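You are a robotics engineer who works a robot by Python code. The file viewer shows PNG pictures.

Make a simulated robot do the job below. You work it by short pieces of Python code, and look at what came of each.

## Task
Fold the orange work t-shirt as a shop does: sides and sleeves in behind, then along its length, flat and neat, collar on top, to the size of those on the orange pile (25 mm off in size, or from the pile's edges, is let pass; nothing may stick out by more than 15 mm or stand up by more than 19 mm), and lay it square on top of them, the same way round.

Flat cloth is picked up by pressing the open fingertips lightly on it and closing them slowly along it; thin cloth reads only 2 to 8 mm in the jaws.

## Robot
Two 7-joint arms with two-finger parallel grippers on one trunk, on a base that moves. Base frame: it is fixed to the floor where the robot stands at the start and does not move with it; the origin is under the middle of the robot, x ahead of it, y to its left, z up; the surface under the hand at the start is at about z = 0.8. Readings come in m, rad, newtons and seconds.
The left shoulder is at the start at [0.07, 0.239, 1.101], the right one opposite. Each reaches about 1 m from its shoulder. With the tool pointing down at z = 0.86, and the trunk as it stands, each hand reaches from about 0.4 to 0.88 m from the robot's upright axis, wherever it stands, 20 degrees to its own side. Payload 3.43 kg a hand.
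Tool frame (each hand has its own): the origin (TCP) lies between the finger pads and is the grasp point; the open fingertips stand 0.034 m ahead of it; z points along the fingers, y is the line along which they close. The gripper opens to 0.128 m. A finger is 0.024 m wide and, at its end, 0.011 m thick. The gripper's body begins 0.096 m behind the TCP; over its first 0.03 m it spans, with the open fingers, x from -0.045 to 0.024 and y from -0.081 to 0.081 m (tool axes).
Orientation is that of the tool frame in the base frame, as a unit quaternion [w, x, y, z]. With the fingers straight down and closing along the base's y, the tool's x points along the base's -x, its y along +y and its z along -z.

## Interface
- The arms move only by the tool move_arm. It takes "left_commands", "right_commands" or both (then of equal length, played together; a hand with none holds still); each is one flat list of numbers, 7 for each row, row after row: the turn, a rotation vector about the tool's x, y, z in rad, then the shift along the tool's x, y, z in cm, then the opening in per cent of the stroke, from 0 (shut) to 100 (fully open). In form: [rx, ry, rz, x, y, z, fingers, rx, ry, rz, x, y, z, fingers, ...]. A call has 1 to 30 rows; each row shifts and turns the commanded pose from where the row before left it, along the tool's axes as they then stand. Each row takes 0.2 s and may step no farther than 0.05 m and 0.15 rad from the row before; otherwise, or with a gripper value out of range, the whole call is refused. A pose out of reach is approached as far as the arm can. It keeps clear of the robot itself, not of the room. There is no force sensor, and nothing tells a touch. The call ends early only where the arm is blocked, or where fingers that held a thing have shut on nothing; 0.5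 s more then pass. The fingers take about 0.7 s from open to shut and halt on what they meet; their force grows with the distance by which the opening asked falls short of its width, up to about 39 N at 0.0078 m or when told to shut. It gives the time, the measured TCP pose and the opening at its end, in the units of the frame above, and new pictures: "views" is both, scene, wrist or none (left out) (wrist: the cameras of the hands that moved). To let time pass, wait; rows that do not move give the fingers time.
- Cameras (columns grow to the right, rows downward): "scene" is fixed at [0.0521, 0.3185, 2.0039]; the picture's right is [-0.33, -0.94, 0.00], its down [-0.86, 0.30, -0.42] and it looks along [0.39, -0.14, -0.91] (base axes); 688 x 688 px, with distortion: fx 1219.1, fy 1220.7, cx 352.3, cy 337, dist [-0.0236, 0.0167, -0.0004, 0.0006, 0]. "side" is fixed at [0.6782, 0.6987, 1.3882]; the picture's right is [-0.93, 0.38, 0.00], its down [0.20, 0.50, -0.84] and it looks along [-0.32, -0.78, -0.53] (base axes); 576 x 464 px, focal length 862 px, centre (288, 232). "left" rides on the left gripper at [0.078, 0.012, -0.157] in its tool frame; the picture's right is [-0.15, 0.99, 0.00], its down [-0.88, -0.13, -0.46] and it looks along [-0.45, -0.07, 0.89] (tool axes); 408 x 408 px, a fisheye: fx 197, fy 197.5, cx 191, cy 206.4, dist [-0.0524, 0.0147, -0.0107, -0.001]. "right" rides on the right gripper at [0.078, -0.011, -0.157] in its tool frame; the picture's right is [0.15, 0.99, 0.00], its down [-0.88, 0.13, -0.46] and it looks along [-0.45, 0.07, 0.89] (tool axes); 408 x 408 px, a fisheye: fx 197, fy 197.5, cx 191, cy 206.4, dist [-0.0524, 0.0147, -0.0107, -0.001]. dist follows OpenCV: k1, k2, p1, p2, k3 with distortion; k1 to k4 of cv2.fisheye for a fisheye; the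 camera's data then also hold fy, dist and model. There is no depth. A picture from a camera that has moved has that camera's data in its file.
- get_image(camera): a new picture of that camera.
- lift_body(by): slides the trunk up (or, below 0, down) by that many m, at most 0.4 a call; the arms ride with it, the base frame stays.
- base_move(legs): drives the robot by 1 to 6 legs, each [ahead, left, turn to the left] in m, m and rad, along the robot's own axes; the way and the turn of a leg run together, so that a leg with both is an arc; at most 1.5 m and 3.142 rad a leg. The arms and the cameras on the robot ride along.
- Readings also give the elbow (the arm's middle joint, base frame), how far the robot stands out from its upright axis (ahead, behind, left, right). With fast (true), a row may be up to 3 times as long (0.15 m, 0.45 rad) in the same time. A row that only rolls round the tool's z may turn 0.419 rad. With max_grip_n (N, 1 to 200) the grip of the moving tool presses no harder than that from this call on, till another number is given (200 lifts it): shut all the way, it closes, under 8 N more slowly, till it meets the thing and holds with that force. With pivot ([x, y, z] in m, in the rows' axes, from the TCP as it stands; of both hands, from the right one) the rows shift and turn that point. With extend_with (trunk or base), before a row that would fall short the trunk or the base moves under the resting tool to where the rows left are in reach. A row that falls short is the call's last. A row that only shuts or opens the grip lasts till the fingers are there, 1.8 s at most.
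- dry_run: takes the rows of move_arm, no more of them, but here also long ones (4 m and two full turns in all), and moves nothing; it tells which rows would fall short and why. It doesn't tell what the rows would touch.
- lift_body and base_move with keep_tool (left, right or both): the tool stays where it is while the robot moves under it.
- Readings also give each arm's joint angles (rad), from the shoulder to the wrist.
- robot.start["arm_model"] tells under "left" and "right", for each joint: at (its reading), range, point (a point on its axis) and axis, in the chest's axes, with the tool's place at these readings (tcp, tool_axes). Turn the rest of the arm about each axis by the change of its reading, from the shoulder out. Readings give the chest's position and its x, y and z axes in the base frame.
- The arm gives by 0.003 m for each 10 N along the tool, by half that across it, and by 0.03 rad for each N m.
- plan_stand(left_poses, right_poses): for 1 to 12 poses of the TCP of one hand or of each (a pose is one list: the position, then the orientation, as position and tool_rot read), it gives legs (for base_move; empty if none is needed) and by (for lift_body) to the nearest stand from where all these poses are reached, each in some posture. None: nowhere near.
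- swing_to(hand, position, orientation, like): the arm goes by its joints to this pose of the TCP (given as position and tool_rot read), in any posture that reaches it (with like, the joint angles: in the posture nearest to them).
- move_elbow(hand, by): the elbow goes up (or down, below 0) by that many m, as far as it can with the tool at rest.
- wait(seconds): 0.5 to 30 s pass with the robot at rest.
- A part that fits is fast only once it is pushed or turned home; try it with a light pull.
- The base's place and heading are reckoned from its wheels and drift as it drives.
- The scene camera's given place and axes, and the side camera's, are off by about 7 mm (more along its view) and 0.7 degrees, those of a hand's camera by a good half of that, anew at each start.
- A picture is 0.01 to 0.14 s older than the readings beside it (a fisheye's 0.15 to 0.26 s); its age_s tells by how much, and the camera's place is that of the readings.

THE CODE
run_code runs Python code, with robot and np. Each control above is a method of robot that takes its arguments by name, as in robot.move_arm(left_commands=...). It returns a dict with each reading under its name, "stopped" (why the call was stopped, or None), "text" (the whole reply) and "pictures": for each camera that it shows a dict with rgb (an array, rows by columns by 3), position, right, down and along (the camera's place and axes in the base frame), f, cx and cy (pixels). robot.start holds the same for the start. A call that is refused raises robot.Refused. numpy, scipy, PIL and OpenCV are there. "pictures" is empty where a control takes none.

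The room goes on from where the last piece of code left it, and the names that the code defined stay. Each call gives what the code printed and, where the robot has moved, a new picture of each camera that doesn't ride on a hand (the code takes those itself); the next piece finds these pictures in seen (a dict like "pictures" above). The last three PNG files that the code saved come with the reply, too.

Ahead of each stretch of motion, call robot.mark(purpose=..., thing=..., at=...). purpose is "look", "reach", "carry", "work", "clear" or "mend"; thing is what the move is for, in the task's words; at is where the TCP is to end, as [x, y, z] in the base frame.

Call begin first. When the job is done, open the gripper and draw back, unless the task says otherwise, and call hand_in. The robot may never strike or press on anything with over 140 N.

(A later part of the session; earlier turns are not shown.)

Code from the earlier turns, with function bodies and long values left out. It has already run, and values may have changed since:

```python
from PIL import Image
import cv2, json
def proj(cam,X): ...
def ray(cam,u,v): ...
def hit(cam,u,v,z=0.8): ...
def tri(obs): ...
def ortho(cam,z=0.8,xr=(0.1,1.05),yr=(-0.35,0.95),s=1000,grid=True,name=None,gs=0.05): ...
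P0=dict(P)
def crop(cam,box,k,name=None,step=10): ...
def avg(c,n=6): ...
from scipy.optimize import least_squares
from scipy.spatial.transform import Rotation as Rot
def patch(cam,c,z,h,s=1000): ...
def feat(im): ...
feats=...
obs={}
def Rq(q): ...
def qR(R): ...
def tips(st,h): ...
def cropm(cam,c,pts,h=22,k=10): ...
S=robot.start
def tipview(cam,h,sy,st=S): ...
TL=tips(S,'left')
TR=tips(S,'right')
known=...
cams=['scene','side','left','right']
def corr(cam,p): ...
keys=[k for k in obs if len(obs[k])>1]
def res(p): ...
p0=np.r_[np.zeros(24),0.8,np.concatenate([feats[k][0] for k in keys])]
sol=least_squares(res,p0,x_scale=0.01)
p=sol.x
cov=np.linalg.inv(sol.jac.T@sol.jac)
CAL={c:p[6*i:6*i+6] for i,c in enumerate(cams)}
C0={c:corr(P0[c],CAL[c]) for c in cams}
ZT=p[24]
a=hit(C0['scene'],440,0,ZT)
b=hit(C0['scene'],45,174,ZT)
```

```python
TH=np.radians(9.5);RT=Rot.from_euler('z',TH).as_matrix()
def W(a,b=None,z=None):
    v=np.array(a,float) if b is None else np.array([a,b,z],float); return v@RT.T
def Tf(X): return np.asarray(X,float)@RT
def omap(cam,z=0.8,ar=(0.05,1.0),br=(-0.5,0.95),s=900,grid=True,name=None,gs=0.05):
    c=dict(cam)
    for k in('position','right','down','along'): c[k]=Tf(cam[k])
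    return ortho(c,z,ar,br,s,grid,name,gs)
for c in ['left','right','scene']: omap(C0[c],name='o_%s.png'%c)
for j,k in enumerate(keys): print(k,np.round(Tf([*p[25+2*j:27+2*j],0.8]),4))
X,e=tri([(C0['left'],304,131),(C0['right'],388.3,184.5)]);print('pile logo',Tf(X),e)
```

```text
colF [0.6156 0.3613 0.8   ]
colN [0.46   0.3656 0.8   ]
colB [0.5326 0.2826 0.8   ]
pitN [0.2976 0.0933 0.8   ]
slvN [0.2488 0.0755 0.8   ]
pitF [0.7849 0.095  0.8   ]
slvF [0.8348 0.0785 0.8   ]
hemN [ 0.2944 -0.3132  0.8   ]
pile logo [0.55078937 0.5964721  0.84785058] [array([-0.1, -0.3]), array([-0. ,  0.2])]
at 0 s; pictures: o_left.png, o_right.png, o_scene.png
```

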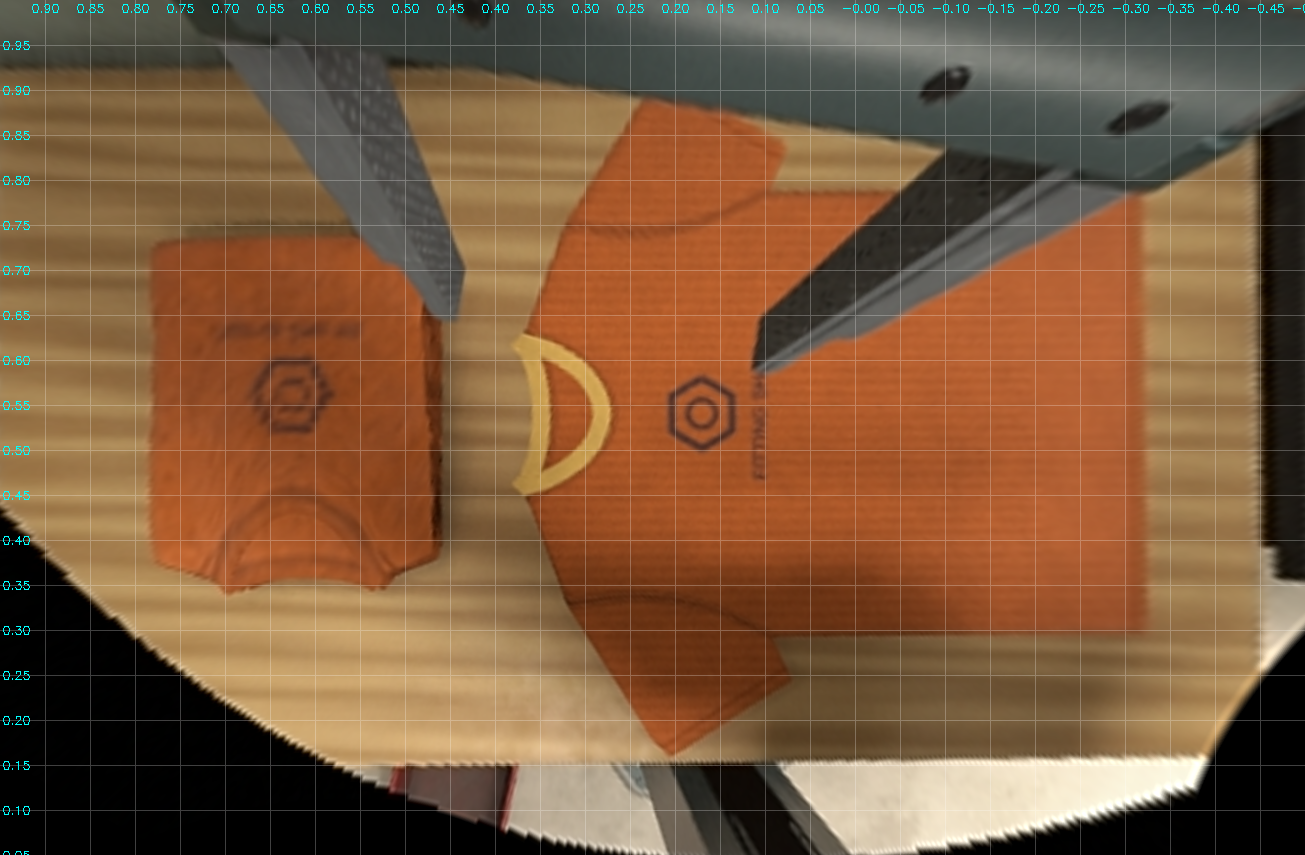

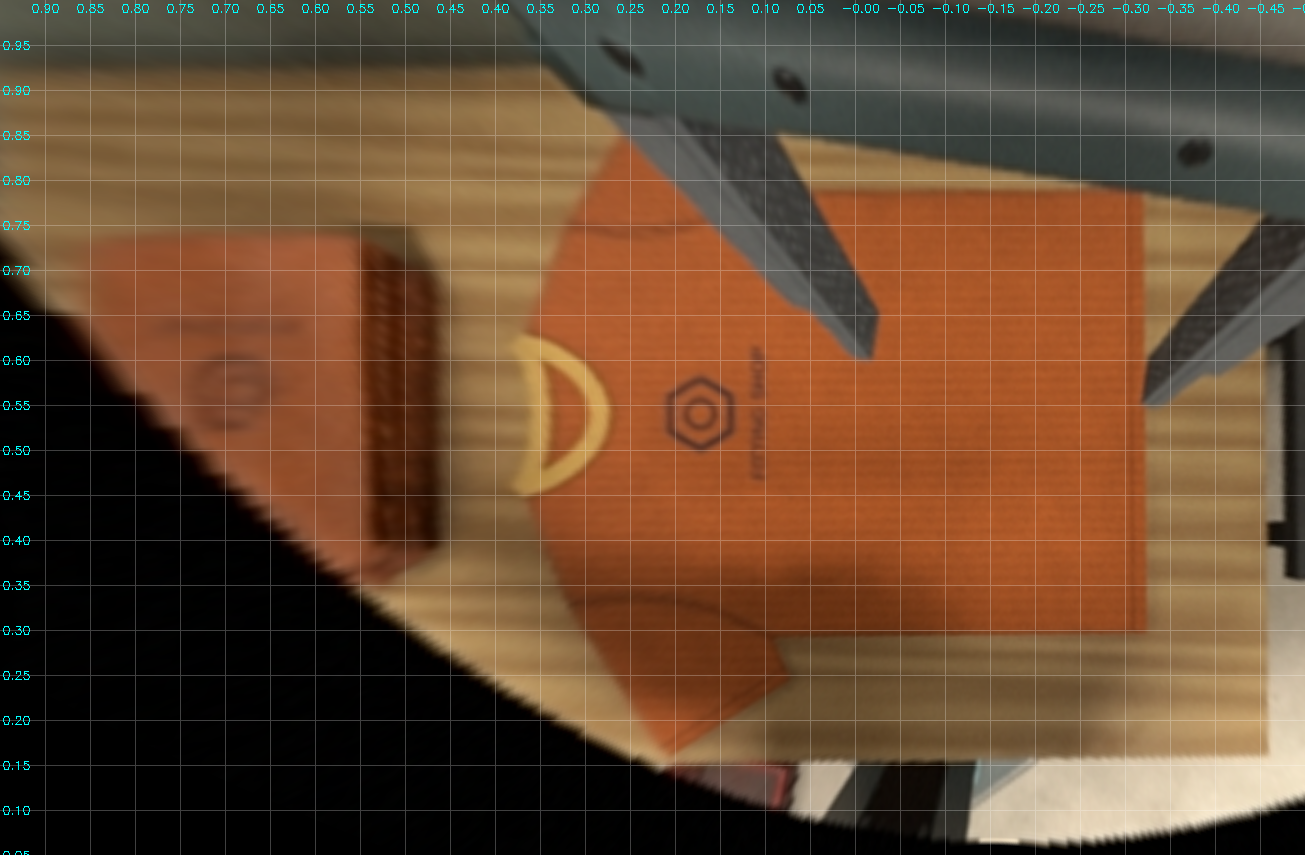

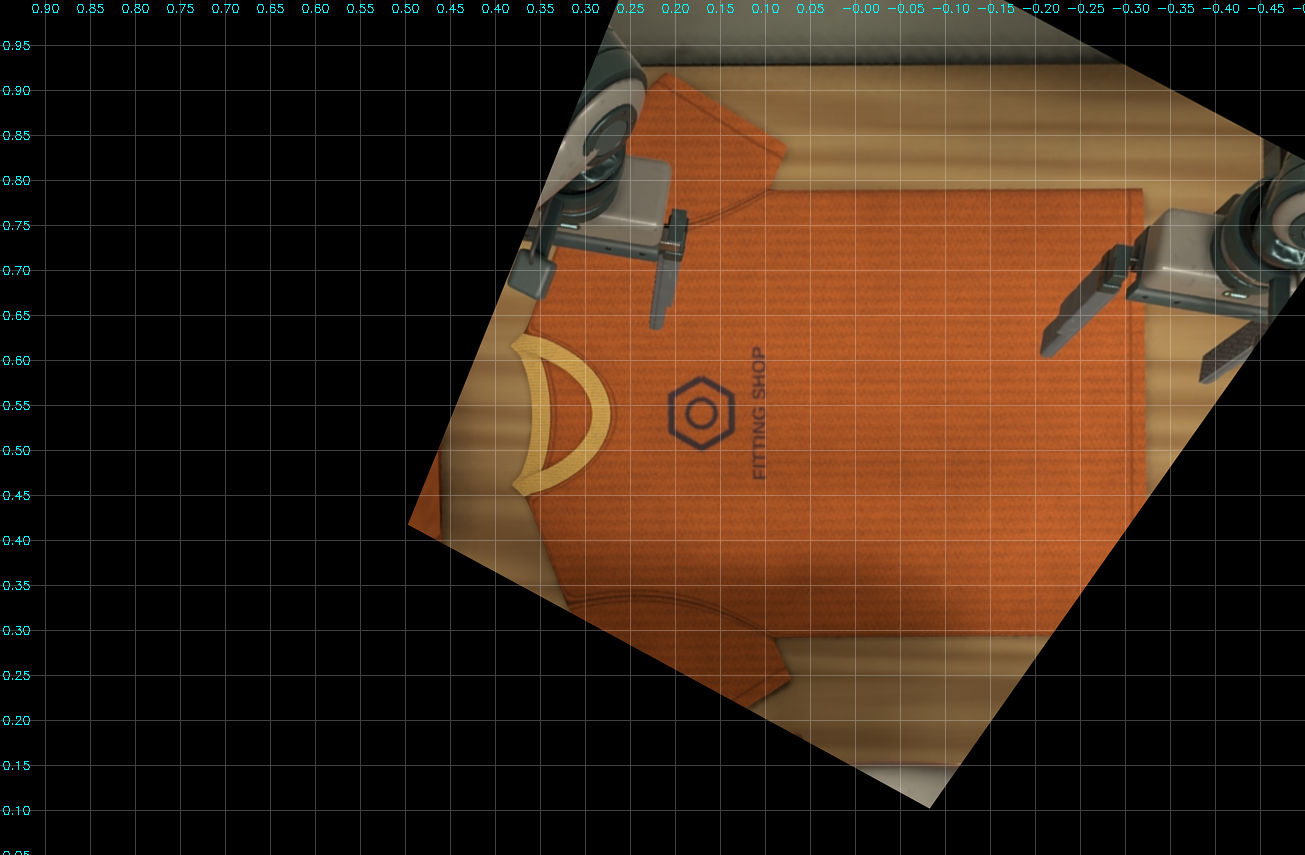

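```python
a=omap(C0['left'],0.848,(0.3,0.8),(0.4,0.85),1600,gs=0.05)
b=omap(C0['right'],0.848,(0.3,0.8),(0.4,0.85),1600,gs=0.05)
Image.fromarray(np.hstack([a,b])).save('a.png')
# wall band: boundary between green and beige seen in scene and both hand cams
crop(P0['left'],(300,150,408,300),6,'b.png')
crop(P0['right'],(0,200,408,330),3,'c.png')
```

```text
at 0 s; pictures: a.png, b.png, c.png
```

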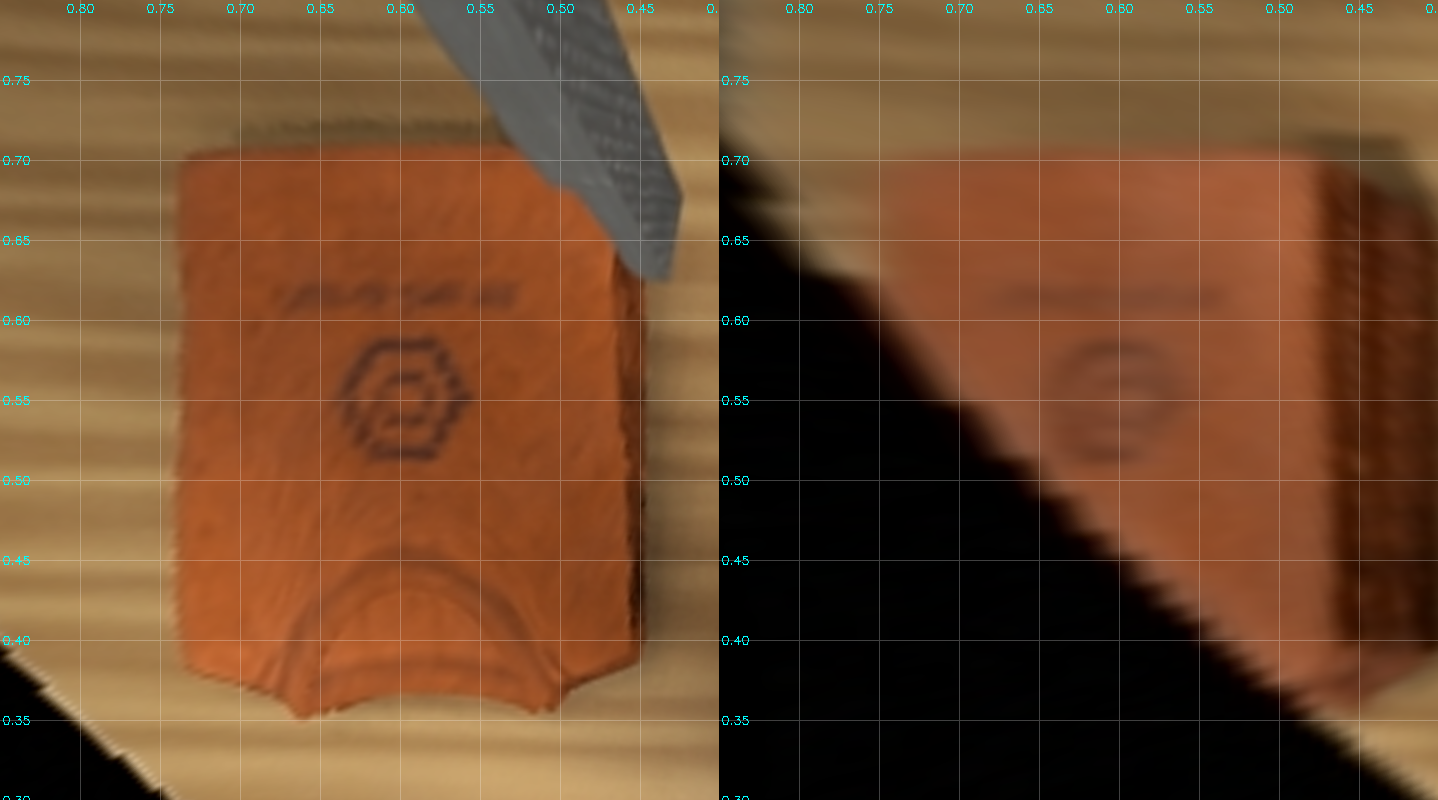

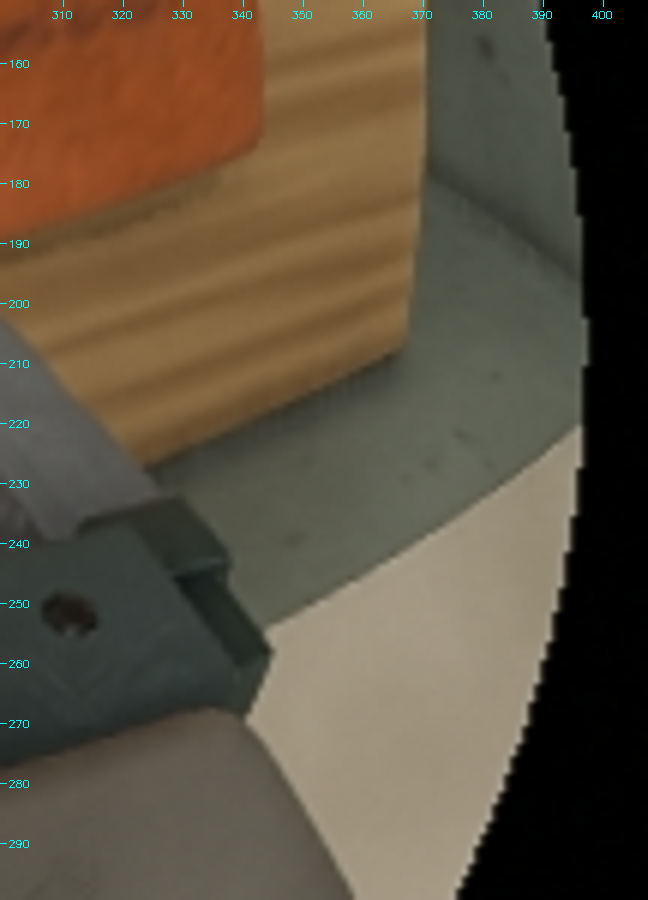

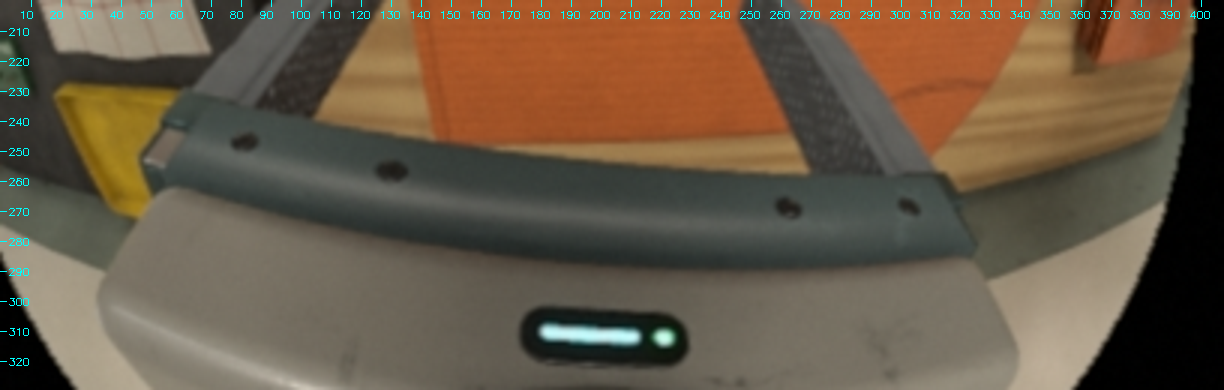

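```python
def line_az(ob):
    A=[];B=[]
    for c,u,v in ob:
        d=Tf(ray(c,u,v));o=Tf(c['position']);n=np.array([d[2],-d[0]]);n/=np.linalg.norm(n);A.append(n);B.append(n@o[[0,2]])
    s=np.linalg.lstsq(np.array(A),np.array(B),rcond=None)[0];return s,np.array(A)@s-B
print('wall',line_az([(C0['scene'],0,94),(C0['scene'],220,0),(C0['left'],345,254),(C0['left'],390,225),(C0['right'],330,292),(C0['right'],380,270)]))
# room corner
for uv in[(375,181),(395,196)]:
    d=Tf(ray(C0['left'],*uv));o=Tf(C0['left']['position']);print('corner',o+d*(0.97-o[0])/d[0])
print('table corner',Tf(hit(C0['left'],367,207)))
AM=S['arm_model']
def fk(h,q,full=False):
    m=AM[h];R=np.eye(3);t=np.zeros(3);pts=[];ax=[]
    for i in range(7):
        p_=R@m['point'][i]+t;a_=R@m['axis'][i];pts.append(p_);ax.append(a_)
        Ri=Rot.from_rotvec(a_/np.linalg.norm(a_)*(q[i]-m['at'][i])).as_matrix()
        R=Ri@R;t=Ri@(t-p_)+p_
    tcp=R@m['tcp']+t;Rt=R@np.array(m['tool_axes']).T
    return (tcp,Rt,np.array(pts),np.array(ax)) if full else (tcp,Rt)
for h in('left','right'):
    pts=np.array(AM[h]['point']);print(h,np.linalg.norm(pts[3]-pts[1]),np.linalg.norm(pts[5]-pts[3]),np.linalg.norm(pts[5]-AM[h]['tcp']))
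print(S['text'])
print([m for m in dir(robot) if not m.startswith('_')])
```

```text
wall (array([0.94626015, 0.94203282]), array([-1.20254683e-03,  6.94549486e-04,  1.99198225e-03,  5.72227633e-04,
        5.39827839e-05, -2.13610784e-03]))
corner [0.97       1.304595   0.58132526]
corner [0.97       1.29832052 0.78480765]
table corner [0.92245835 0.96222165 0.8       ]
left 0.42965704928465914 0.3382296409246239 0.23600614398782077
right 0.42973290541916853 0.3381912328845915 0.23600449148268346
time_s: 0.0
left_position: [0.4673, 0.3912, 1.137]
left_tool_rot: [0.0, 0.0, 1.0, -0.001]
left_gripper_width: 0.128
left_joint angles: [2.616, 1.044, -2.162, 1.906, 2.128, -1.747, 0.759]
left_elbow: [0.206, 0.596, 1.298]
right_position: [0.5153, -0.0857, 1.1006]
right_tool_rot: [0.0, 0.0, 1.0, 0.0]
right_gripper_width: 0.128
right_joint angles: [2.042, 0.48, -1.539, 1.829, -1.101, 1.696, -1.754]
right_elbow: [0.421, -0.408, 1.282]
trunk travel left (down, up): [-0.581, 0.359]
robot x, y, heading: [-0.0023, 0.0011, 0.0]
stands out: [0.56, 0.3, 0.68, 0.47]
chest position: [0.0039, 0.0012, 1.1008]
chest axes: [[1.0, 0.0, -0.0035], [0.0, 1.0, -0.0011], [0.0035, 0.0011, 1.0]]
['Refused', 'start']
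at 0 s; pictures: none, as the robot has not moved
```

```python
import shutil
a=crop(P0['left'],(40,0,260,70),6)
b=crop(P0['right'],(140,0,360,70),6)
Image.fromarray(np.vstack([a,b])).save('a.png')
crop(P0['side'],(280,0,576,360),3,'b.png',step=20)
print(shutil.which('gcc'),shutil.which('cc'))
import importlib.util as iu, os
print([(m,iu.find_spec(m) is not None) for m in('numba','matplotlib')],os.cpu_count())
```

```text
None None
[('numba', False), ('matplotlib', False)] 2
at 0 s; pictures: a.png, b.png
```

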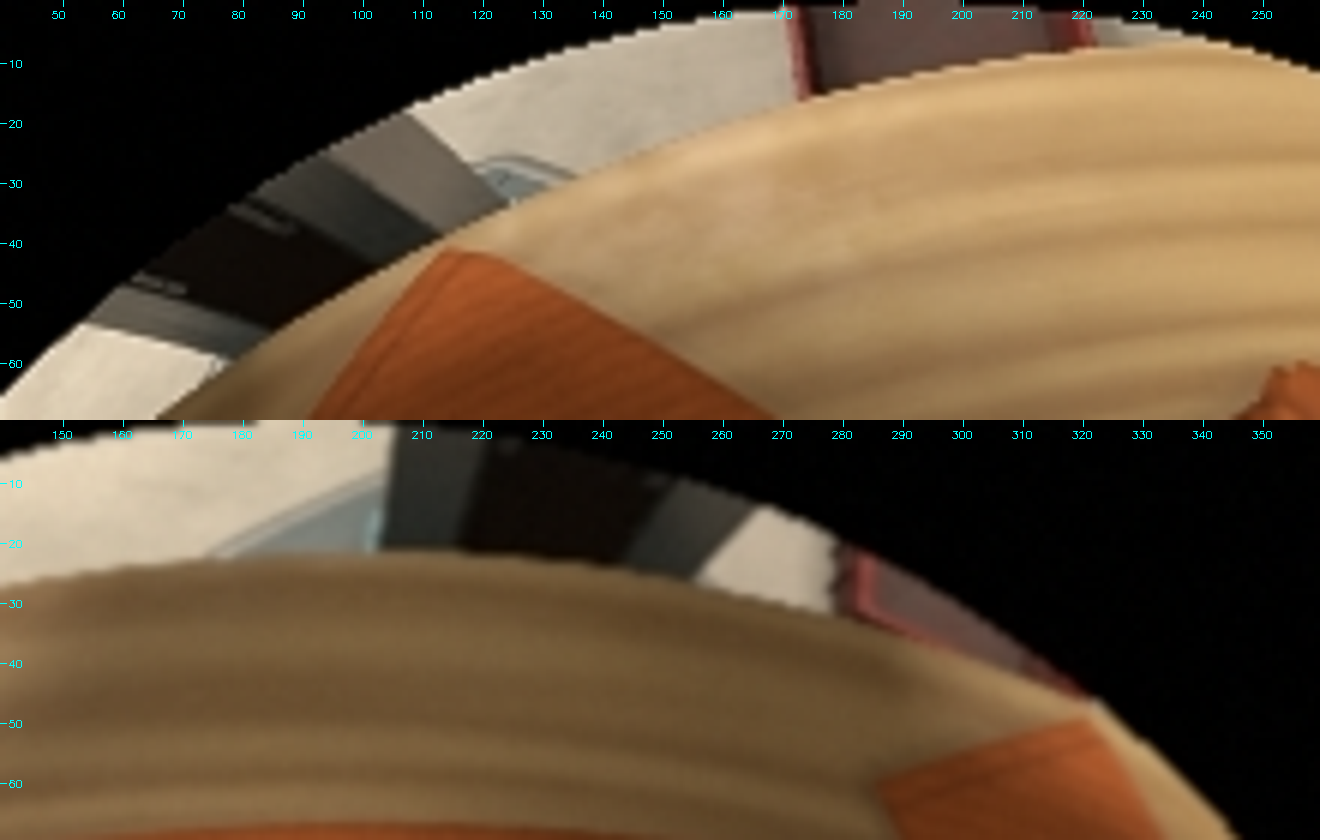

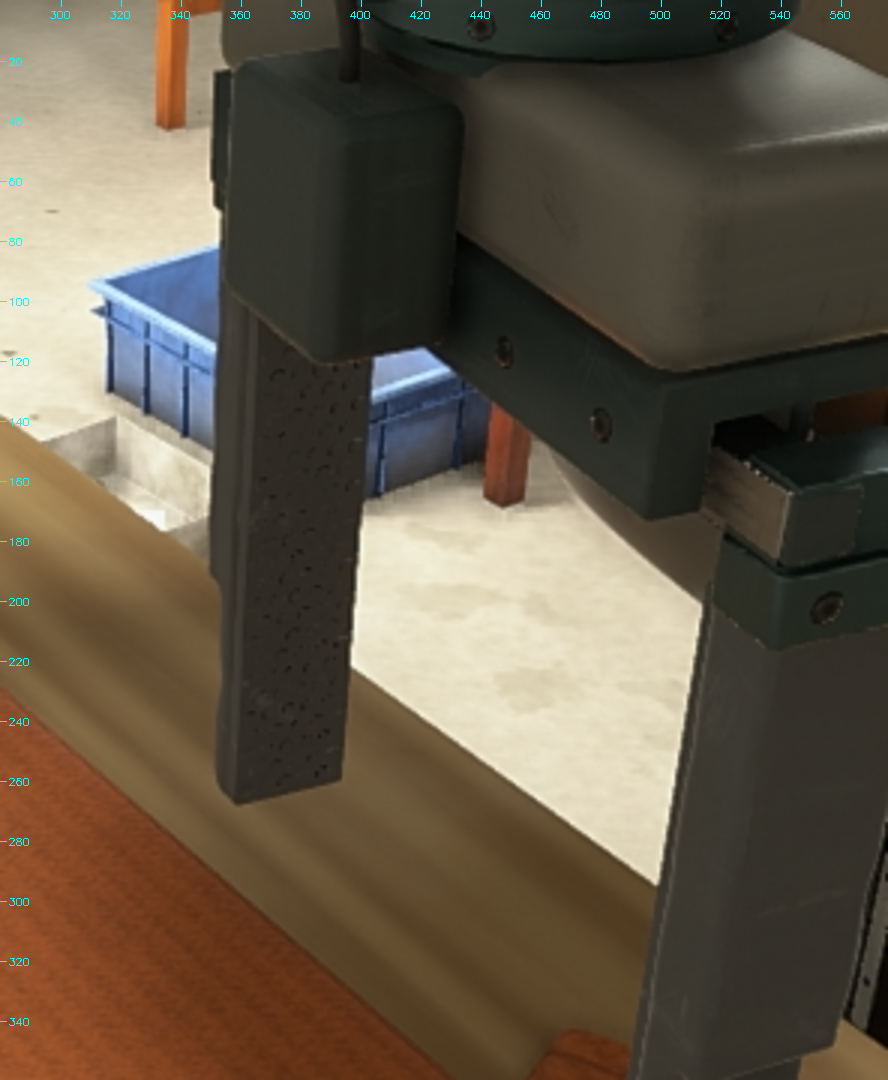

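```python
for z in(0.08,0.12,0.16,0.2,0.25):
    print(z,'crate L',[np.round(Tf(hit(C0['left'],*uv,z))[:2],3) for uv in[(173,16),(171,3),(221,7)]],'R',[np.round(Tf(hit(C0['right'],*uv,z))[:2],3) for uv in[(283,31),(283,22),(320,45)]])
for z in(0.1,0.15,0.2,0.25,0.3):
    print(z,'base L',[np.round(hit(C0['left'],*uv,z)[:2],3) for uv in[(119,27),(125,25),(136,29),(75,59)]],'R',[np.round(hit(C0['right'],*uv,z)[:2],3) for uv in[(174,22),(203,8)]])
# column edges: vertical lines, intersect bearings
def bearing(c,uv):
    d=ray(c,*uv);return c['position'][:2],d[:2]/np.linalg.norm(d[:2])
for nm,ul,ur in[('front right',(70,56),(204,15)),('left rear',(115,26),(262,20)),('slot l',(98,40),(248,16)),('slot r',(72,54),(219,12))]:
    (o1,d1),(o2,d2)=bearing(C0['left'],ul),bearing(C0['right'],ur)
    t=np.linalg.solve(np.stack([d1,-d2],1),o2-o1);print(nm,o1+t[0]*d1)
r=robot.dry_run(left_commands=[0,0,0,0,0,1,100]);print(r)
```

```text
0.08 crate L [array([-0.286,  0.441]), array([-0.431,  0.47 ]), array([-0.294,  0.771])] R [array([-0.276,  0.463]), array([-0.377,  0.48 ]), array([-0.278,  0.791])]
0.12 crate L [array([-0.262,  0.438]), array([-0.402,  0.465]), array([-0.269,  0.757])] R [array([-0.253,  0.441]), array([-0.35 ,  0.458]), array([-0.255,  0.759])]
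0.16 crate L [array([-0.237,  0.434]), array([-0.373,  0.461]), array([-0.245,  0.742])] R [array([-0.23,  0.42]), array([-0.323,  0.436]), array([-0.231,  0.727])]
0.2 crate L [array([-0.213,  0.43 ]), array([-0.344,  0.456]), array([-0.22 ,  0.728])] R [array([-0.206,  0.399]), array([-0.296,  0.414]), array([-0.208,  0.694])]
0.25 crate L [array([-0.183,  0.426]), array([-0.308,  0.45 ]), array([-0.19,  0.71])] R [array([-0.177,  0.372]), array([-0.263,  0.387]), array([-0.178,  0.653])]
0.1 base L [array([-0.366,  0.032]), array([-0.366,  0.074]), array([-0.294,  0.145]), array([-0.242, -0.319])] R [array([-0.192, -0.29 ]), array([-0.352, -0.134])]
0.15 base L [array([-0.334,  0.047]), array([-0.334,  0.088]), array([-0.266,  0.155]), array([-0.215, -0.289])] R [array([-0.165, -0.282]), array([-0.318, -0.133])]
0.2 base L [array([-0.303,  0.063]), array([-0.303,  0.102]), array([-0.237,  0.166]), array([-0.189, -0.259])] R [array([-0.138, -0.274]), array([-0.284, -0.131])]
0.25 base L [array([-0.271,  0.078]), array([-0.271,  0.115]), array([-0.209,  0.177]), array([-0.162, -0.228])] R [array([-0.111, -0.265]), array([-0.251, -0.13 ])]
0.3 base L [array([-0.239,  0.094]), array([-0.239,  0.129]), array([-0.18 ,  0.187]), array([-0.136, -0.198])] R [array([-0.084, -0.257]), array([-0.217, -0.128])]
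front right [-0.07129348 -0.11295465]
left rear [-0.11917854  0.14209106]
slot l [-0.06719117  0.06060012]
slot r [-0.03692931 -0.05722756]
{'stopped': None, 'text': 'every row is in reach', 'every row is in reach': '', 'pictures': {}}
at 0 s; pictures: scene, side
```

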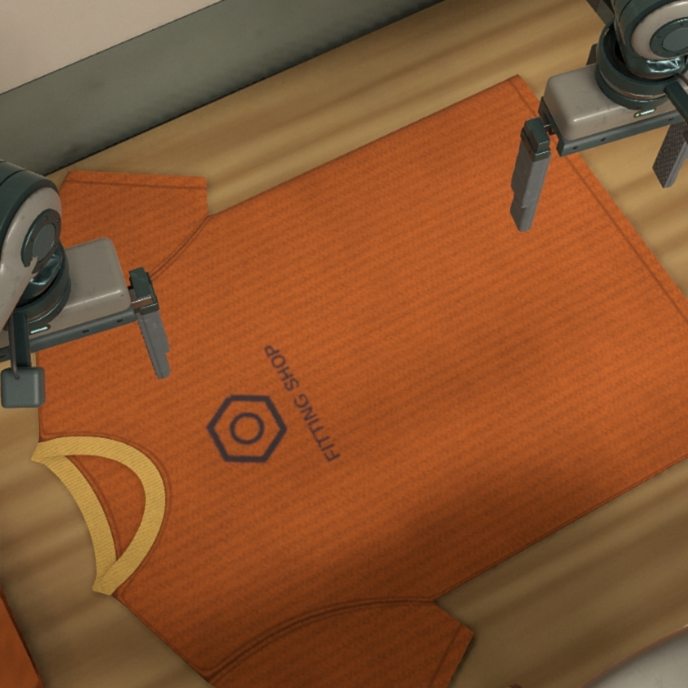

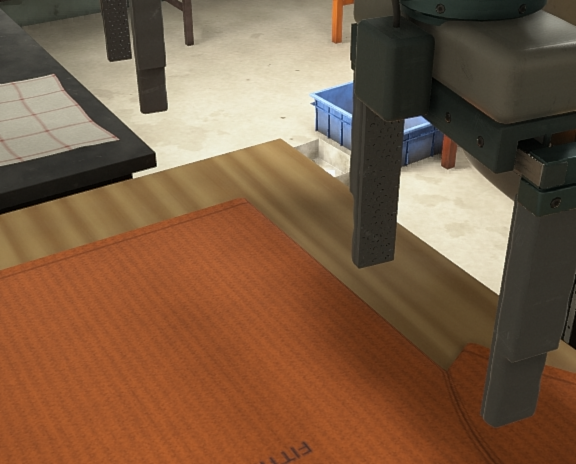

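```python
from scipy.spatial.transform import Slerp
from scipy.interpolate import PchipInterpolator
TIP=0.034
def ori(xdir_deg,tilt=0,tdir_deg=0):
    # table frame: tool down, tool x at heading xdir; then fingers leaned by tilt toward heading tdir
    x=np.array([np.cos(np.radians(xdir_deg)),np.sin(np.radians(xdir_deg)),0]);z=np.array([0,0,-1.])
    R=np.stack([x,np.cross(z,x),z],1)
    d=np.array([np.cos(np.radians(tdir_deg)),np.sin(np.radians(tdir_deg)),0])
    return Rot.from_rotvec(np.cross(z,d)*np.radians(tilt)).as_matrix()@R
def pose(tip,R,g):
    # fingertip centre (table frame), orientation (table frame), opening in m -> world TCP pose
    Rw=RT@R;return (W(np.array(tip,float))-TIP*Rw[:,2],Rw,g)
ST=dict(S)
CMD={h:(np.array(S[h+'_position']),Rq(S[h+'_tool_rot']),0.128) for h in('left','right')}
def rows(cur,ps):
    out=[];p,R,_=cur
    for p2,R2,g in ps:
        out+=list(Rot.from_matrix(R.T@R2).as_rotvec())+list(100*R.T@(p2-p))+[float(np.clip(g/0.128*100,0,100))]
        p,R=p2,R2
    return [float(x) for x in out]
def dry(L=None,R=None,dz=0,base=None):
    # base=(dx,dy,dyaw) : pretend the base has moved so (world frame)
    kw={}
    for h,ps in(('left',L),('right',R)):
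        if ps is None: continue
        q=[]
        for p_,R_,g in ps:
            p_=p_-[0,0,dz]
            if base is not None:
                o=np.array([*ST['robot x, y, heading'][:2],0]);Rb=Rot.from_euler('z',-base[2]).as_matrix()
                p_=o+Rb@(p_-o-[base[0],base[1],0]);R_=Rb@R_
            q.append((p_,R_,g))
        kw[h+'_commands']=rows(CMD[h],q)
    try: return robot.dry_run(**kw)['text']
    except robot.Refused as e: return 'REFUSED '+str(e)
way=[(0.678,0.86,0),(0.678,0.80,0),(0.70,1.0,10),(0.80,1.25,30),(0.87,1.35,40),(0.7,1.17,40),(0.5,0.97,40),(0.34,0.81,40)]
for dz in(0,0.1,0.2,0.3):
    L=[pose((a,0.325,z),ori(90,t),0.04) for a,z,t in way];R=[pose((a,-0.303,z),ori(90,t),0.04) for a,z,t in way]
    print(dz,dry(L,R,dz))
```

```text
0 left hand would fall short: row 7, 8 (row 7: joint 4 at its end (1 is at the shoulder); short by 0.07 m and 0.0 rad; the last pose is in reach with the trunk moved by 0.25 m; with extend_with the robot looks for a place from which the rows are in reach)
right hand would fall short: row 5, 8 (row 5: the arm is stretched; short by 0.071 m and 0.105 rad; the last pose is in reach with the trunk moved by 0.2 m; with extend_with the robot looks for a place from which the rows are in reach)
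0.1 left hand would fall short: row 7, 8 (row 7: joint 4 at its end (1 is at the shoulder); short by 0.104 m and 0.0 rad; the last pose is in reach with the trunk moved by 0.15 m; with extend_with the robot looks for a place from which the rows are in reach)
right hand would fall short: row 7, 8 (row 7: joint 4 at its end (1 is at the shoulder); short by 0.013 m and 0.0 rad; the last pose is in reach with the trunk moved by 0.1 m; with extend_with the robot looks for a place from which the rows are in reach)
0.2 left hand would fall short: row 7, 8 (row 7: joint 4 at its end (1 is at the shoulder); short by 0.104 m and 0.0 rad; the last pose is in reach with the trunk moved by 0.05 m; with extend_with the robot looks for a place from which the rows are in reach)
right hand would fall short: row 8 (row 8: joint 4, 5 at its end (1 is at the shoulder); short by 0.179 m and 0.0 rad; another posture of the arm reaches the last pose; with extend_with the robot looks for a place from which the rows are in reach)
0.3 right hand would fall short: row 7, 8 (row 7: joint 5 at its end (1 is at the shoulder); short by 0.007 m and 0.0 rad; another posture of the arm reaches the last pose; with extend_with the robot looks for a place from which the rows are in reach)
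at 0 s; pictures: scene, side
```

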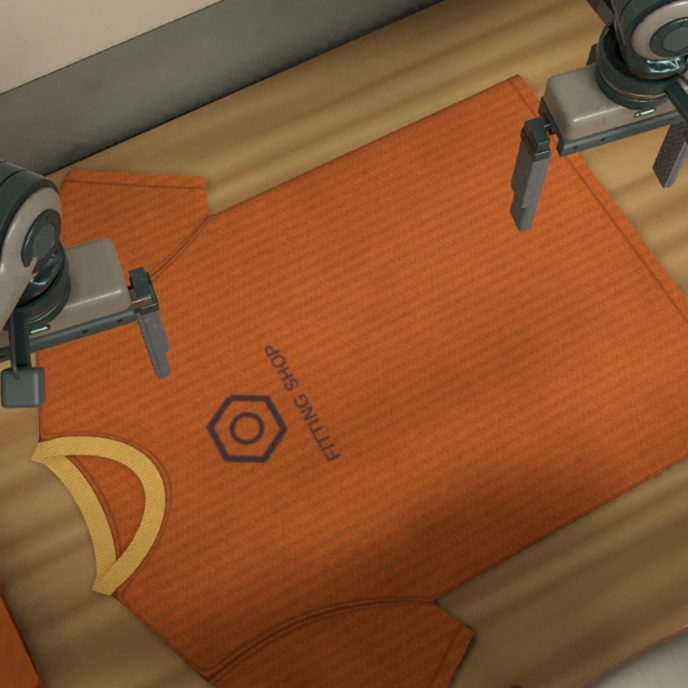

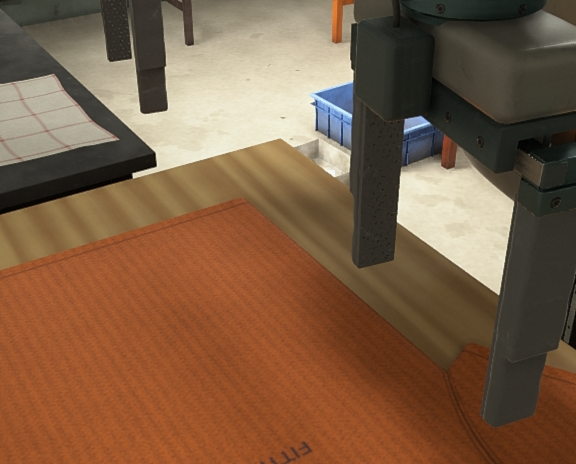

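```python
import re
def short(t): return re.sub(r'; with extend_with[^)]*','',t).replace(' (1 is at the shoulder)','').replace('\n',' | ')
for back,yaw in((0,9.5),(0.05,9.5),(0.1,9.5)):
  for dz in(0.1,0.2,0.3):
    way=[(0.678,0.86,0),(0.678,0.80,0),(0.70,1.0,10),(0.78,1.25,35),(0.85,1.35,45),(0.7,1.18,30),(0.6,1.08,25),(0.5,0.98,20),(0.4,0.88,20),(0.32,0.81,20)]
    L=[pose((a,0.325,z),ori(90,t),0.04) for a,z,t in way];R=[pose((a,-0.303,z),ori(90,t),0.04) for a,z,t in way]
    d=W([-back,0,0])
    print(back,yaw,dz,short(dry(L,R,dz,(d[0],d[1],np.radians(yaw)))))
```

```text
0 9.5 0.1 left hand would fall short: row 9, 10 (row 9: joint 4 at its end; short by 0.089 m and 0.0 rad; the last pose is in reach with the trunk moved by 0.15 m) | right hand would fall short: row 9, 10 (row 9: joint 4 at its end; short by 0.095 m and 0.0 rad; the last pose is in reach with the trunk moved by 0.15 m)
0 9.5 0.2 left hand would fall short: row 9, 10 (row 9: joint 4 at its end; short by 0.036 m and 0.0 rad; the last pose is in reach with the trunk moved by 0.05 m) | right hand would fall short: row 9, 10 (row 9: joint 4 at its end; short by 0.055 m and 0.0 rad; the last pose is in reach with the trunk moved by 0.05 m)
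0 9.5 0.3 right hand would fall short: row 10 (row 10: joint 5 at its end; short by 0.055 m and 0.0 rad; another posture of the arm reaches the last pose)
0.05 9.5 0.1 left hand would fall short: row 9, 10 (row 9: joint 4 at its end; short by 0.01 m and 0.0 rad; the last pose is in reach with the trunk moved by 0.1 m) | right hand would fall short: row 9, 10 (row 9: joint 4 at its end; short by 0.018 m and 0.0 rad; the last pose is in reach with the trunk moved by 0.1 m)
0.05 9.5 0.2 every row is in reach
0.05 9.5 0.3 right hand would fall short: row 10 (row 10: joint 5 at its end; short by 0.009 m and 0.0 rad; another posture of the arm reaches the last pose)
0.1 9.5 0.1 left hand would fall short: row 5, 10 (row 5: the arm is stretched; short by 0.007 m and 0.0 rad; the last pose is in reach with the trunk moved by 0.05 m) | right hand would fall short: row 5, 10 (row 5: the arm is stretched; short by 0.003 m and 0.0 rad; the last pose is in reach with the trunk moved by 0.05 m)
0.1 9.5 0.2 every row is in reach
0.1 9.5 0.3 left hand would fall short: row 2 (row 2: the arm is stretched; short by 0.04 m and 0.0 rad; another posture of the arm reaches the last pose) | right hand would fall short: row 2 (row 2: the arm is stretched; short by 0.035 m and 0.0 rad; another posture of the arm reaches the last pose)
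at 0 s; pictures: scene, side
```

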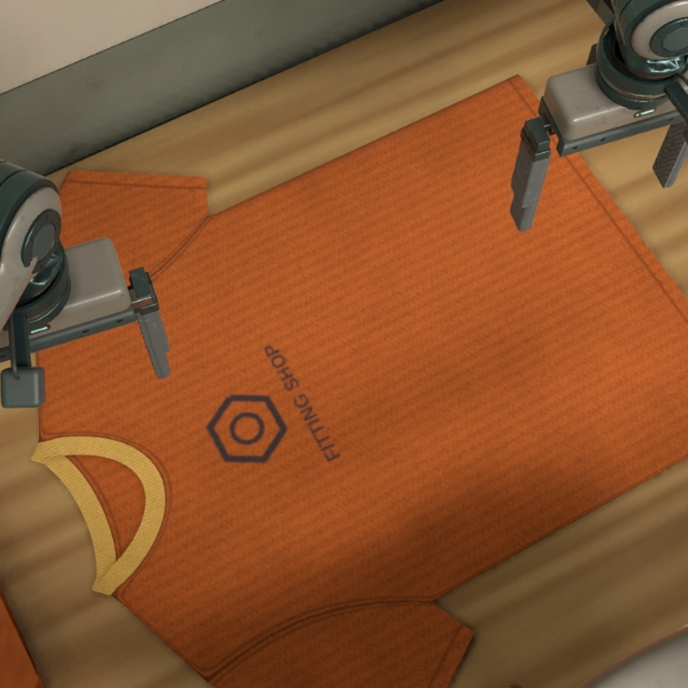

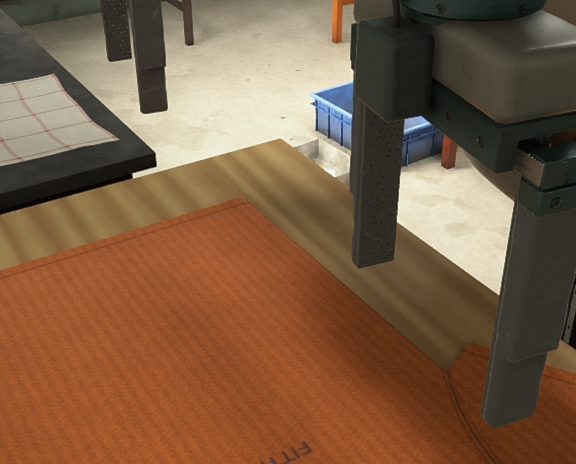

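```python
def upd(r):
    global ST
    ST={**ST,**{k:v for k,v in r.items() if k not in('pictures',)}}
    return r
def resync():
    for h in CMD: CMD[h]=(np.array(ST[h+'_position']),Rq(ST[h+'_tool_rot']),CMD[h][2])
def tipT(h,st=None):
    st=st or ST;return Tf(np.array(st[h+'_position'])+TIP*Rq(st[h+'_tool_rot'])[:,2])
def report():
    print('t',ST['time_s'],'stopped',ST['stopped'],'base',ST['robot x, y, heading'],'chest',ST['chest position'])
    for h in CMD:
        e=Tf(np.array(ST[h+'_position'])-CMD[h][0]);er=Tf(Rot.from_matrix(Rq(ST[h+'_tool_rot'])@CMD[h][1].T).as_rotvec())
        print(h,'tip',np.round(tipT(h),4),'err mm',np.round(e*1000,1),'rot',np.round(er,3),'w',ST[h+'_gripper_width'],'q',np.round(ST[h+'_joint angles'],2),'elb',np.round(Tf(ST[h+'_elbow']),2))
robot.mark(purpose='reach',thing='orange work t-shirt',at=[float(v) for v in pose((0.678,0.325,0.80),ori(90),0)[0]])
th=np.radians(9.5)
# arc leg: chord direction is half the turn, so aim it to land straight back in the table frame
d=Rot.from_euler('z',-th/2).apply(W([-0.07,0.005,0]))
r=upd(robot.base_move(legs=[[float(d[0]),float(d[1]),float(th)]],keep_tool='both'));print(r['text'])
r=upd(robot.lift_body(by=0.2,keep_tool='both'));print(r['text'])
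report()
```

```text
time_s: 2.4
left_position: [0.4687, 0.3903, 1.1373]
left_tool_rot: [-0.001, 0.0, 1.0, 0.002]
left_gripper_width: 0.128
left_joint angles: [2.37, 0.721, -2.082, 1.571, 2.136, -1.642, 0.55]
left_elbow: [0.164, 0.54, 1.335]
right_position: [0.5176, -0.0864, 1.1008]
right_tool_rot: [-0.002, 0.0, 1.0, -0.001]
right_gripper_width: 0.128
right_joint angles: [2.019, 0.623, -1.566, 1.74, -1.162, 1.768, -1.819]
right_elbow: [0.404, -0.397, 1.261]
trunk travel left (down, up): [-0.582, 0.358]
robot x, y, heading: [-0.0665, -0.0067, 0.169]
stands out: [0.65, 0.3, 0.59, 0.53]
chest position: [-0.0634, -0.0058, 1.1015]
chest axes: [[0.9862, 0.1654, -0.0039], [-0.1654, 0.9862, -0.0003], [0.0038, 0.001, 1.0]]
time_s: 5.9
left_position: [0.4689, 0.3903, 1.1362]
left_tool_rot: [-0.001, 0.0, 1.0, 0.002]
left_gripper_width: 0.128
left_joint angles: [2.133, 0.796, -2.192, 1.812, 1.902, -1.3, 0.684]
left_elbow: [0.19, 0.571, 1.455]
right_position: [0.5174, -0.0862, 1.0999]
right_tool_rot: [-0.002, 0.0, 1.0, -0.001]
right_gripper_width: 0.128
right_joint angles: [1.745, 0.677, -1.705, 1.93, -1.454, 1.503, -1.735]
right_elbow: [0.426, -0.413, 1.358]
trunk travel left (down, up): [-0.782, 0.158]
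robot x, y, heading: [-0.0665, -0.0067, 0.169]
stands out: [0.65, 0.3, 0.61, 0.55]
chest position: [-0.0623, -0.0055, 1.3008]
chest axes: [[0.9862, 0.1654, -0.0042], [-0.1654, 0.9862, -0.0004], [0.0041, 0.0011, 1.0]]
t 5.9 stopped None base [-0.0665, -0.0067, 0.169] chest [-0.0623, -0.0055, 1.3008]
left tip [0.5268 0.3077 1.1022] err mm [ 1.4 -1.2 -0.8] rot [ 0.006  0.001 -0.   ] w 0.128 q [ 2.13  0.8  -2.19  1.81  1.9  -1.3   0.68] elb [0.28 0.53 1.46]
right tip [ 0.4959 -0.1705  1.0659] err mm [ 2.  -0.8 -0.7] rot [-0.001  0.004  0.   ] w 0.128 q [ 1.74  0.68 -1.7   1.93 -1.45  1.5  -1.74] elb [ 0.35 -0.48  1.36]
at 6 s; pictures: scene, side
```

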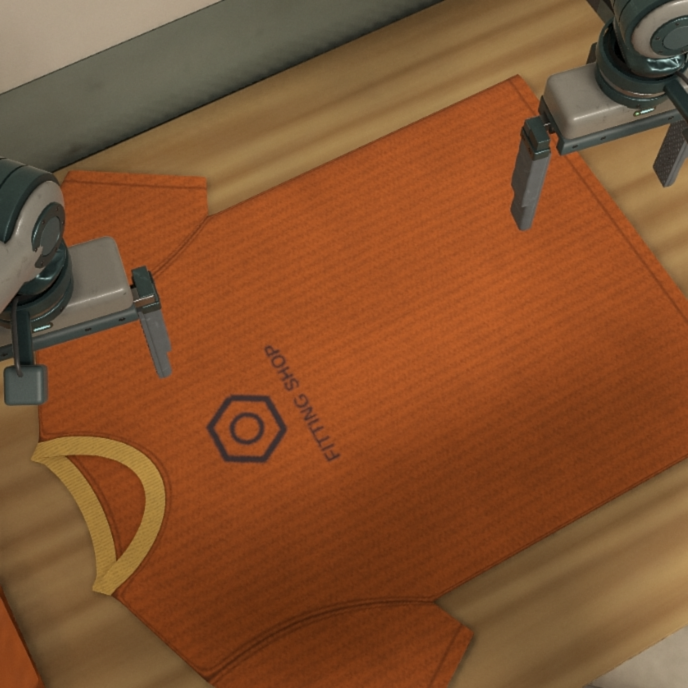

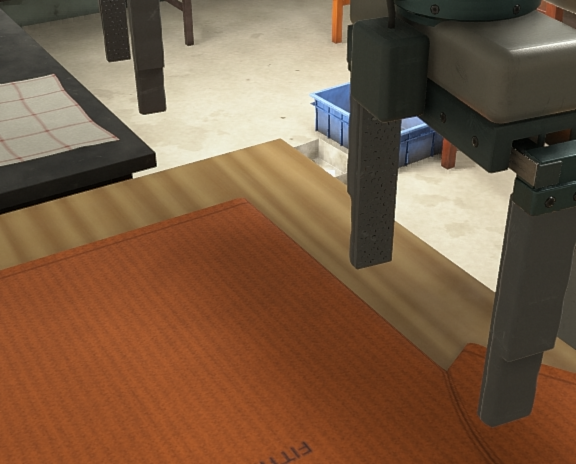

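```python
from scipy.interpolate import CubicSpline
from scipy.spatial.transform import RotationSpline
def cur(h):
    p_,R_,g=CMD[h];return (Tf(p_+TIP*R_[:,2]),RT.T@R_,g)
def path(way,n,ts=None,ease=0.25,start=None):
    # way: list of (tip,R,g) in the table frame, first = where the hand is
    P_=np.array([w[0] for w in way],float)
    if ts is None:
        ts=np.r_[0,np.cumsum(np.linalg.norm(np.diff(P_,axis=0),axis=1)+1e-4)]
    ts=np.array(ts,float);ts=ts/ts[-1]
    u=np.linspace(0,1,401);v=np.clip(np.minimum(u,1-u)/max(ease,1e-6),0,1)*0.8+0.2;s=np.r_[0,np.cumsum((v[1:]+v[:-1])/2)];s/=s[-1]
    t=np.interp(np.arange(1,n+1)/n,u,s)
    pp=PchipInterpolator(ts,P_)(t);gg=np.interp(t,ts,[w[2] for w in way])
    RR=Slerp(ts,Rot.from_matrix([w[1] for w in way]))(np.clip(t,0,1)).as_matrix()
    return [pose(a,b,c) for a,b,c in zip(pp,RR,gg)]
def stepmax(h,ps):
    r=np.array(rows(CMD[h],ps)).reshape(-1,7);return round(np.linalg.norm(r[:,:3],axis=1).max(),3),round(np.linalg.norm(r[:,3:6],axis=1).max(),2)
HP={}
def go(L=None,R=None,views='none',**kw):
    n=len(L or R);r=None
    for i in range(0,n,30):
        k={}
        for h,ps in(('left',L),('right',R)):
            if ps is not None: k[h+'_commands']=rows(CMD[h],ps[i:i+30])
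        r=upd(robot.move_arm(**k,**({} if views=='none' else {'views':views}),**kw))
        for h,ps in(('left',L),('right',R)):
            if ps is not None: CMD[h]=ps[i:i+30][-1]
        if r['stopped']: print('STOPPED',r['text']);break
    report();return r
def cam(c,n=3): return corr(avg(c,n),CAL[c])
def hands(name='h.png',k=2):
    for h in('left','right'): HP[h]=cam(h)
    Image.fromarray(np.hstack([cv2.resize(HP[h]['rgb'],None,fx=k,fy=k,interpolation=cv2.INTER_CUBIC) for h in('left','right')])).save(name)
resync()
AF=0.541+0.137
L=path([cur('left'),((AF-0.015,0.324,0.92),ori(95),0.055),((AF,0.325,0.825),ori(90),0.046)],17)
R=path([cur('right'),((AF-0.015,-0.293,0.92),ori(95),0.055),((AF,-0.302,0.825),ori(90),0.046)],17)
print(stepmax('left',L),stepmax('right',R));t=dry(L,R);print(t)
if t.startswith('every'):
    go(L,R);hands()
```

```text
(np.float64(0.138), np.float64(2.52)) (np.float64(0.134), np.float64(2.95))
every row is in reach
t 10.9 stopped None base [-0.0665, -0.0067, 0.169] chest [-0.0611, -0.0057, 1.3049]
left tip [0.6772 0.3244 0.8272] err mm [-0.8 -0.6  2.2] rot [ 0.  0. -0.] w 0.0459 q [ 1.47  0.51 -2.04  1.    1.79 -1.08 -1.12] elb [0.39 0.43 1.25]
right tip [ 0.6774 -0.3032  0.8271] err mm [-0.5 -1.2  2.1] rot [ 0.     0.003 -0.   ] w 0.0462 q [ 1.37  0.53 -1.79  1.   -1.55  1.2  -1.08] elb [ 0.38 -0.42  1.22]
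at 11 s; pictures: scene, side, h.png
```

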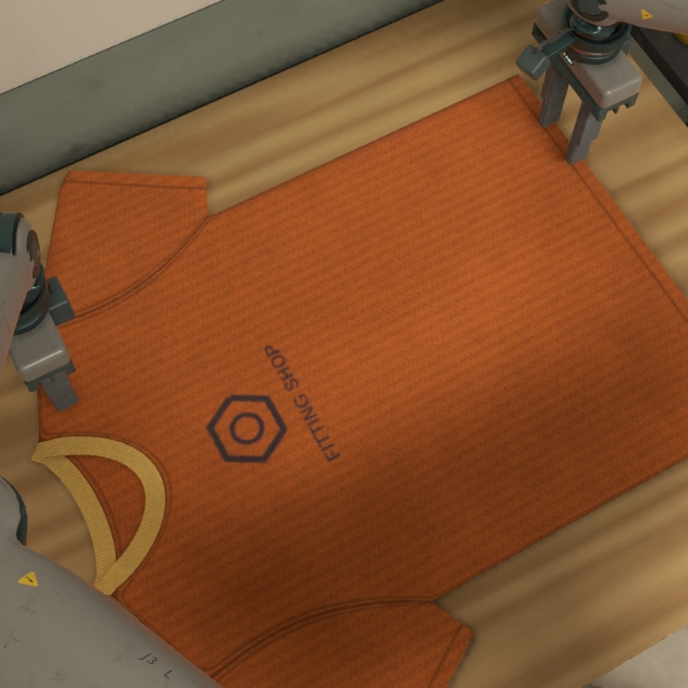

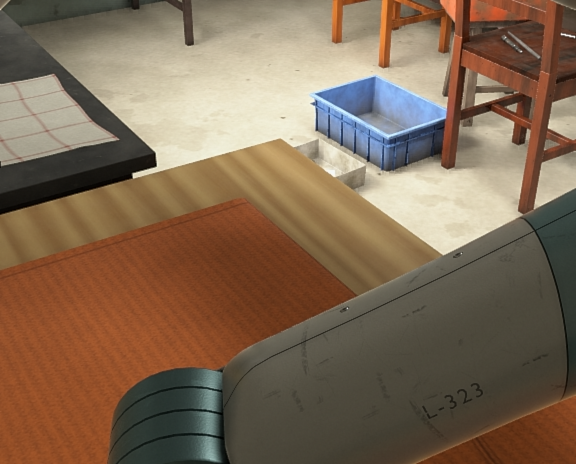

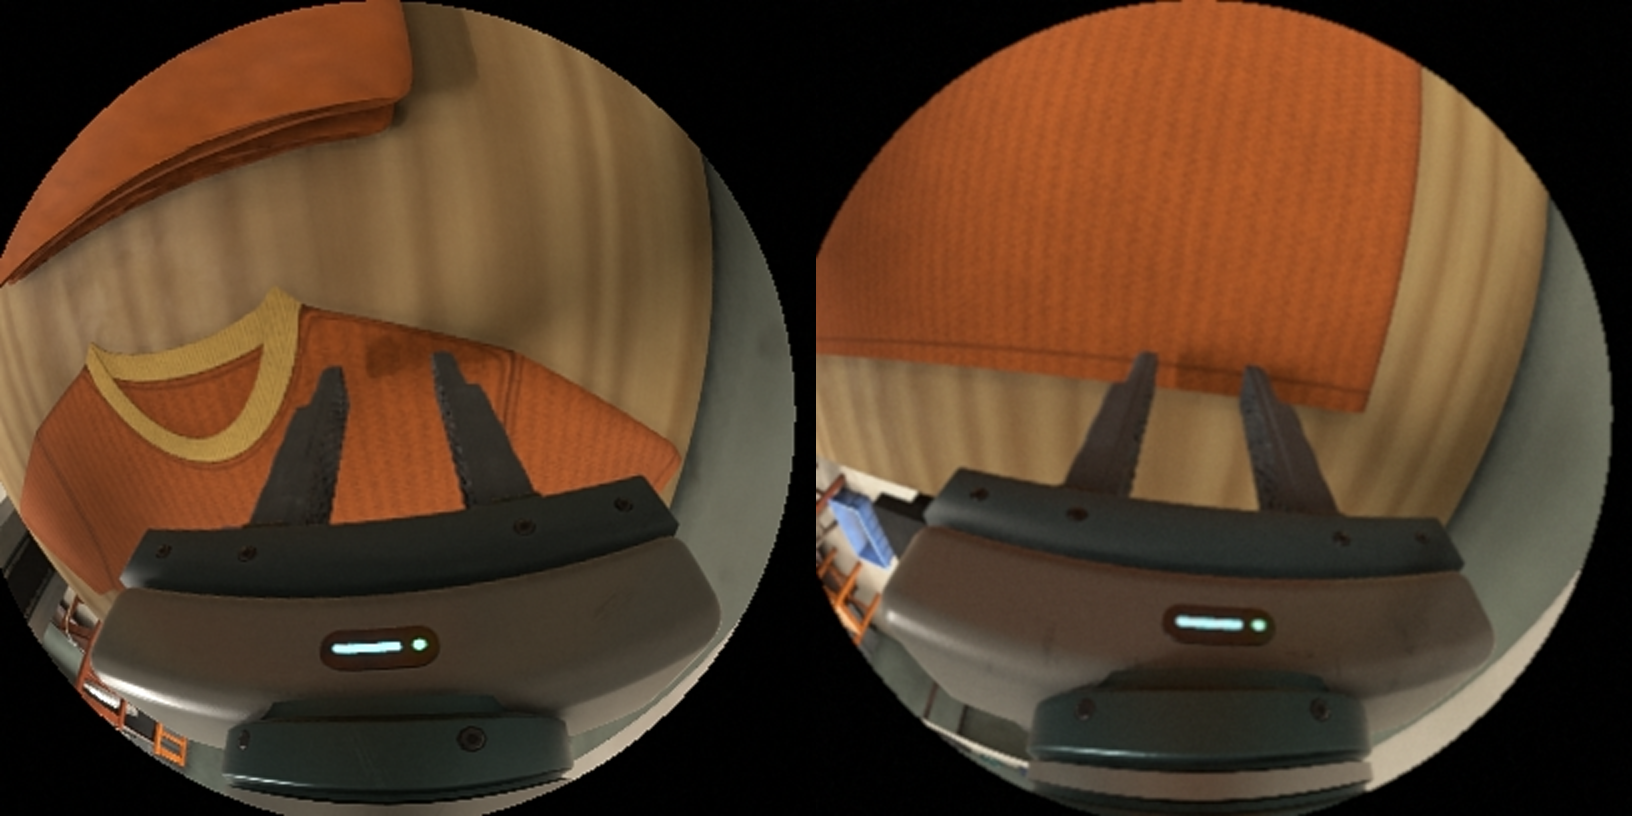

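```python
def mark_tips(im,h,ar,br,s):
    for X in tips(ST,h).values():
        t=Tf(X);cv2.circle(im,(int((br[1]-t[1])*s),int((ar[1]-t[0])*s)),3,(0,255,0),-1)
    return im
SC=cam('scene')
ar=(0.4,0.95)
ims=[mark_tips(omap(c,0.801,ar,br,1600),h,ar,br,1600) for c,h,br in((HP['left'],'left',(0.2,0.42)),(C0['scene'],'left',(0.2,0.42)),(HP['right'],'right',(-0.42,-0.2)),(C0['scene'],'right',(-0.42,-0.2)))]
Image.fromarray(np.hstack([i[:870] for i in ims])).save('a.png')
crop(HP['left'],(0,0,260,160),5,'b.png')
H1=dict(HP)
```

```text
at 11 s; pictures: a.png, b.png
```

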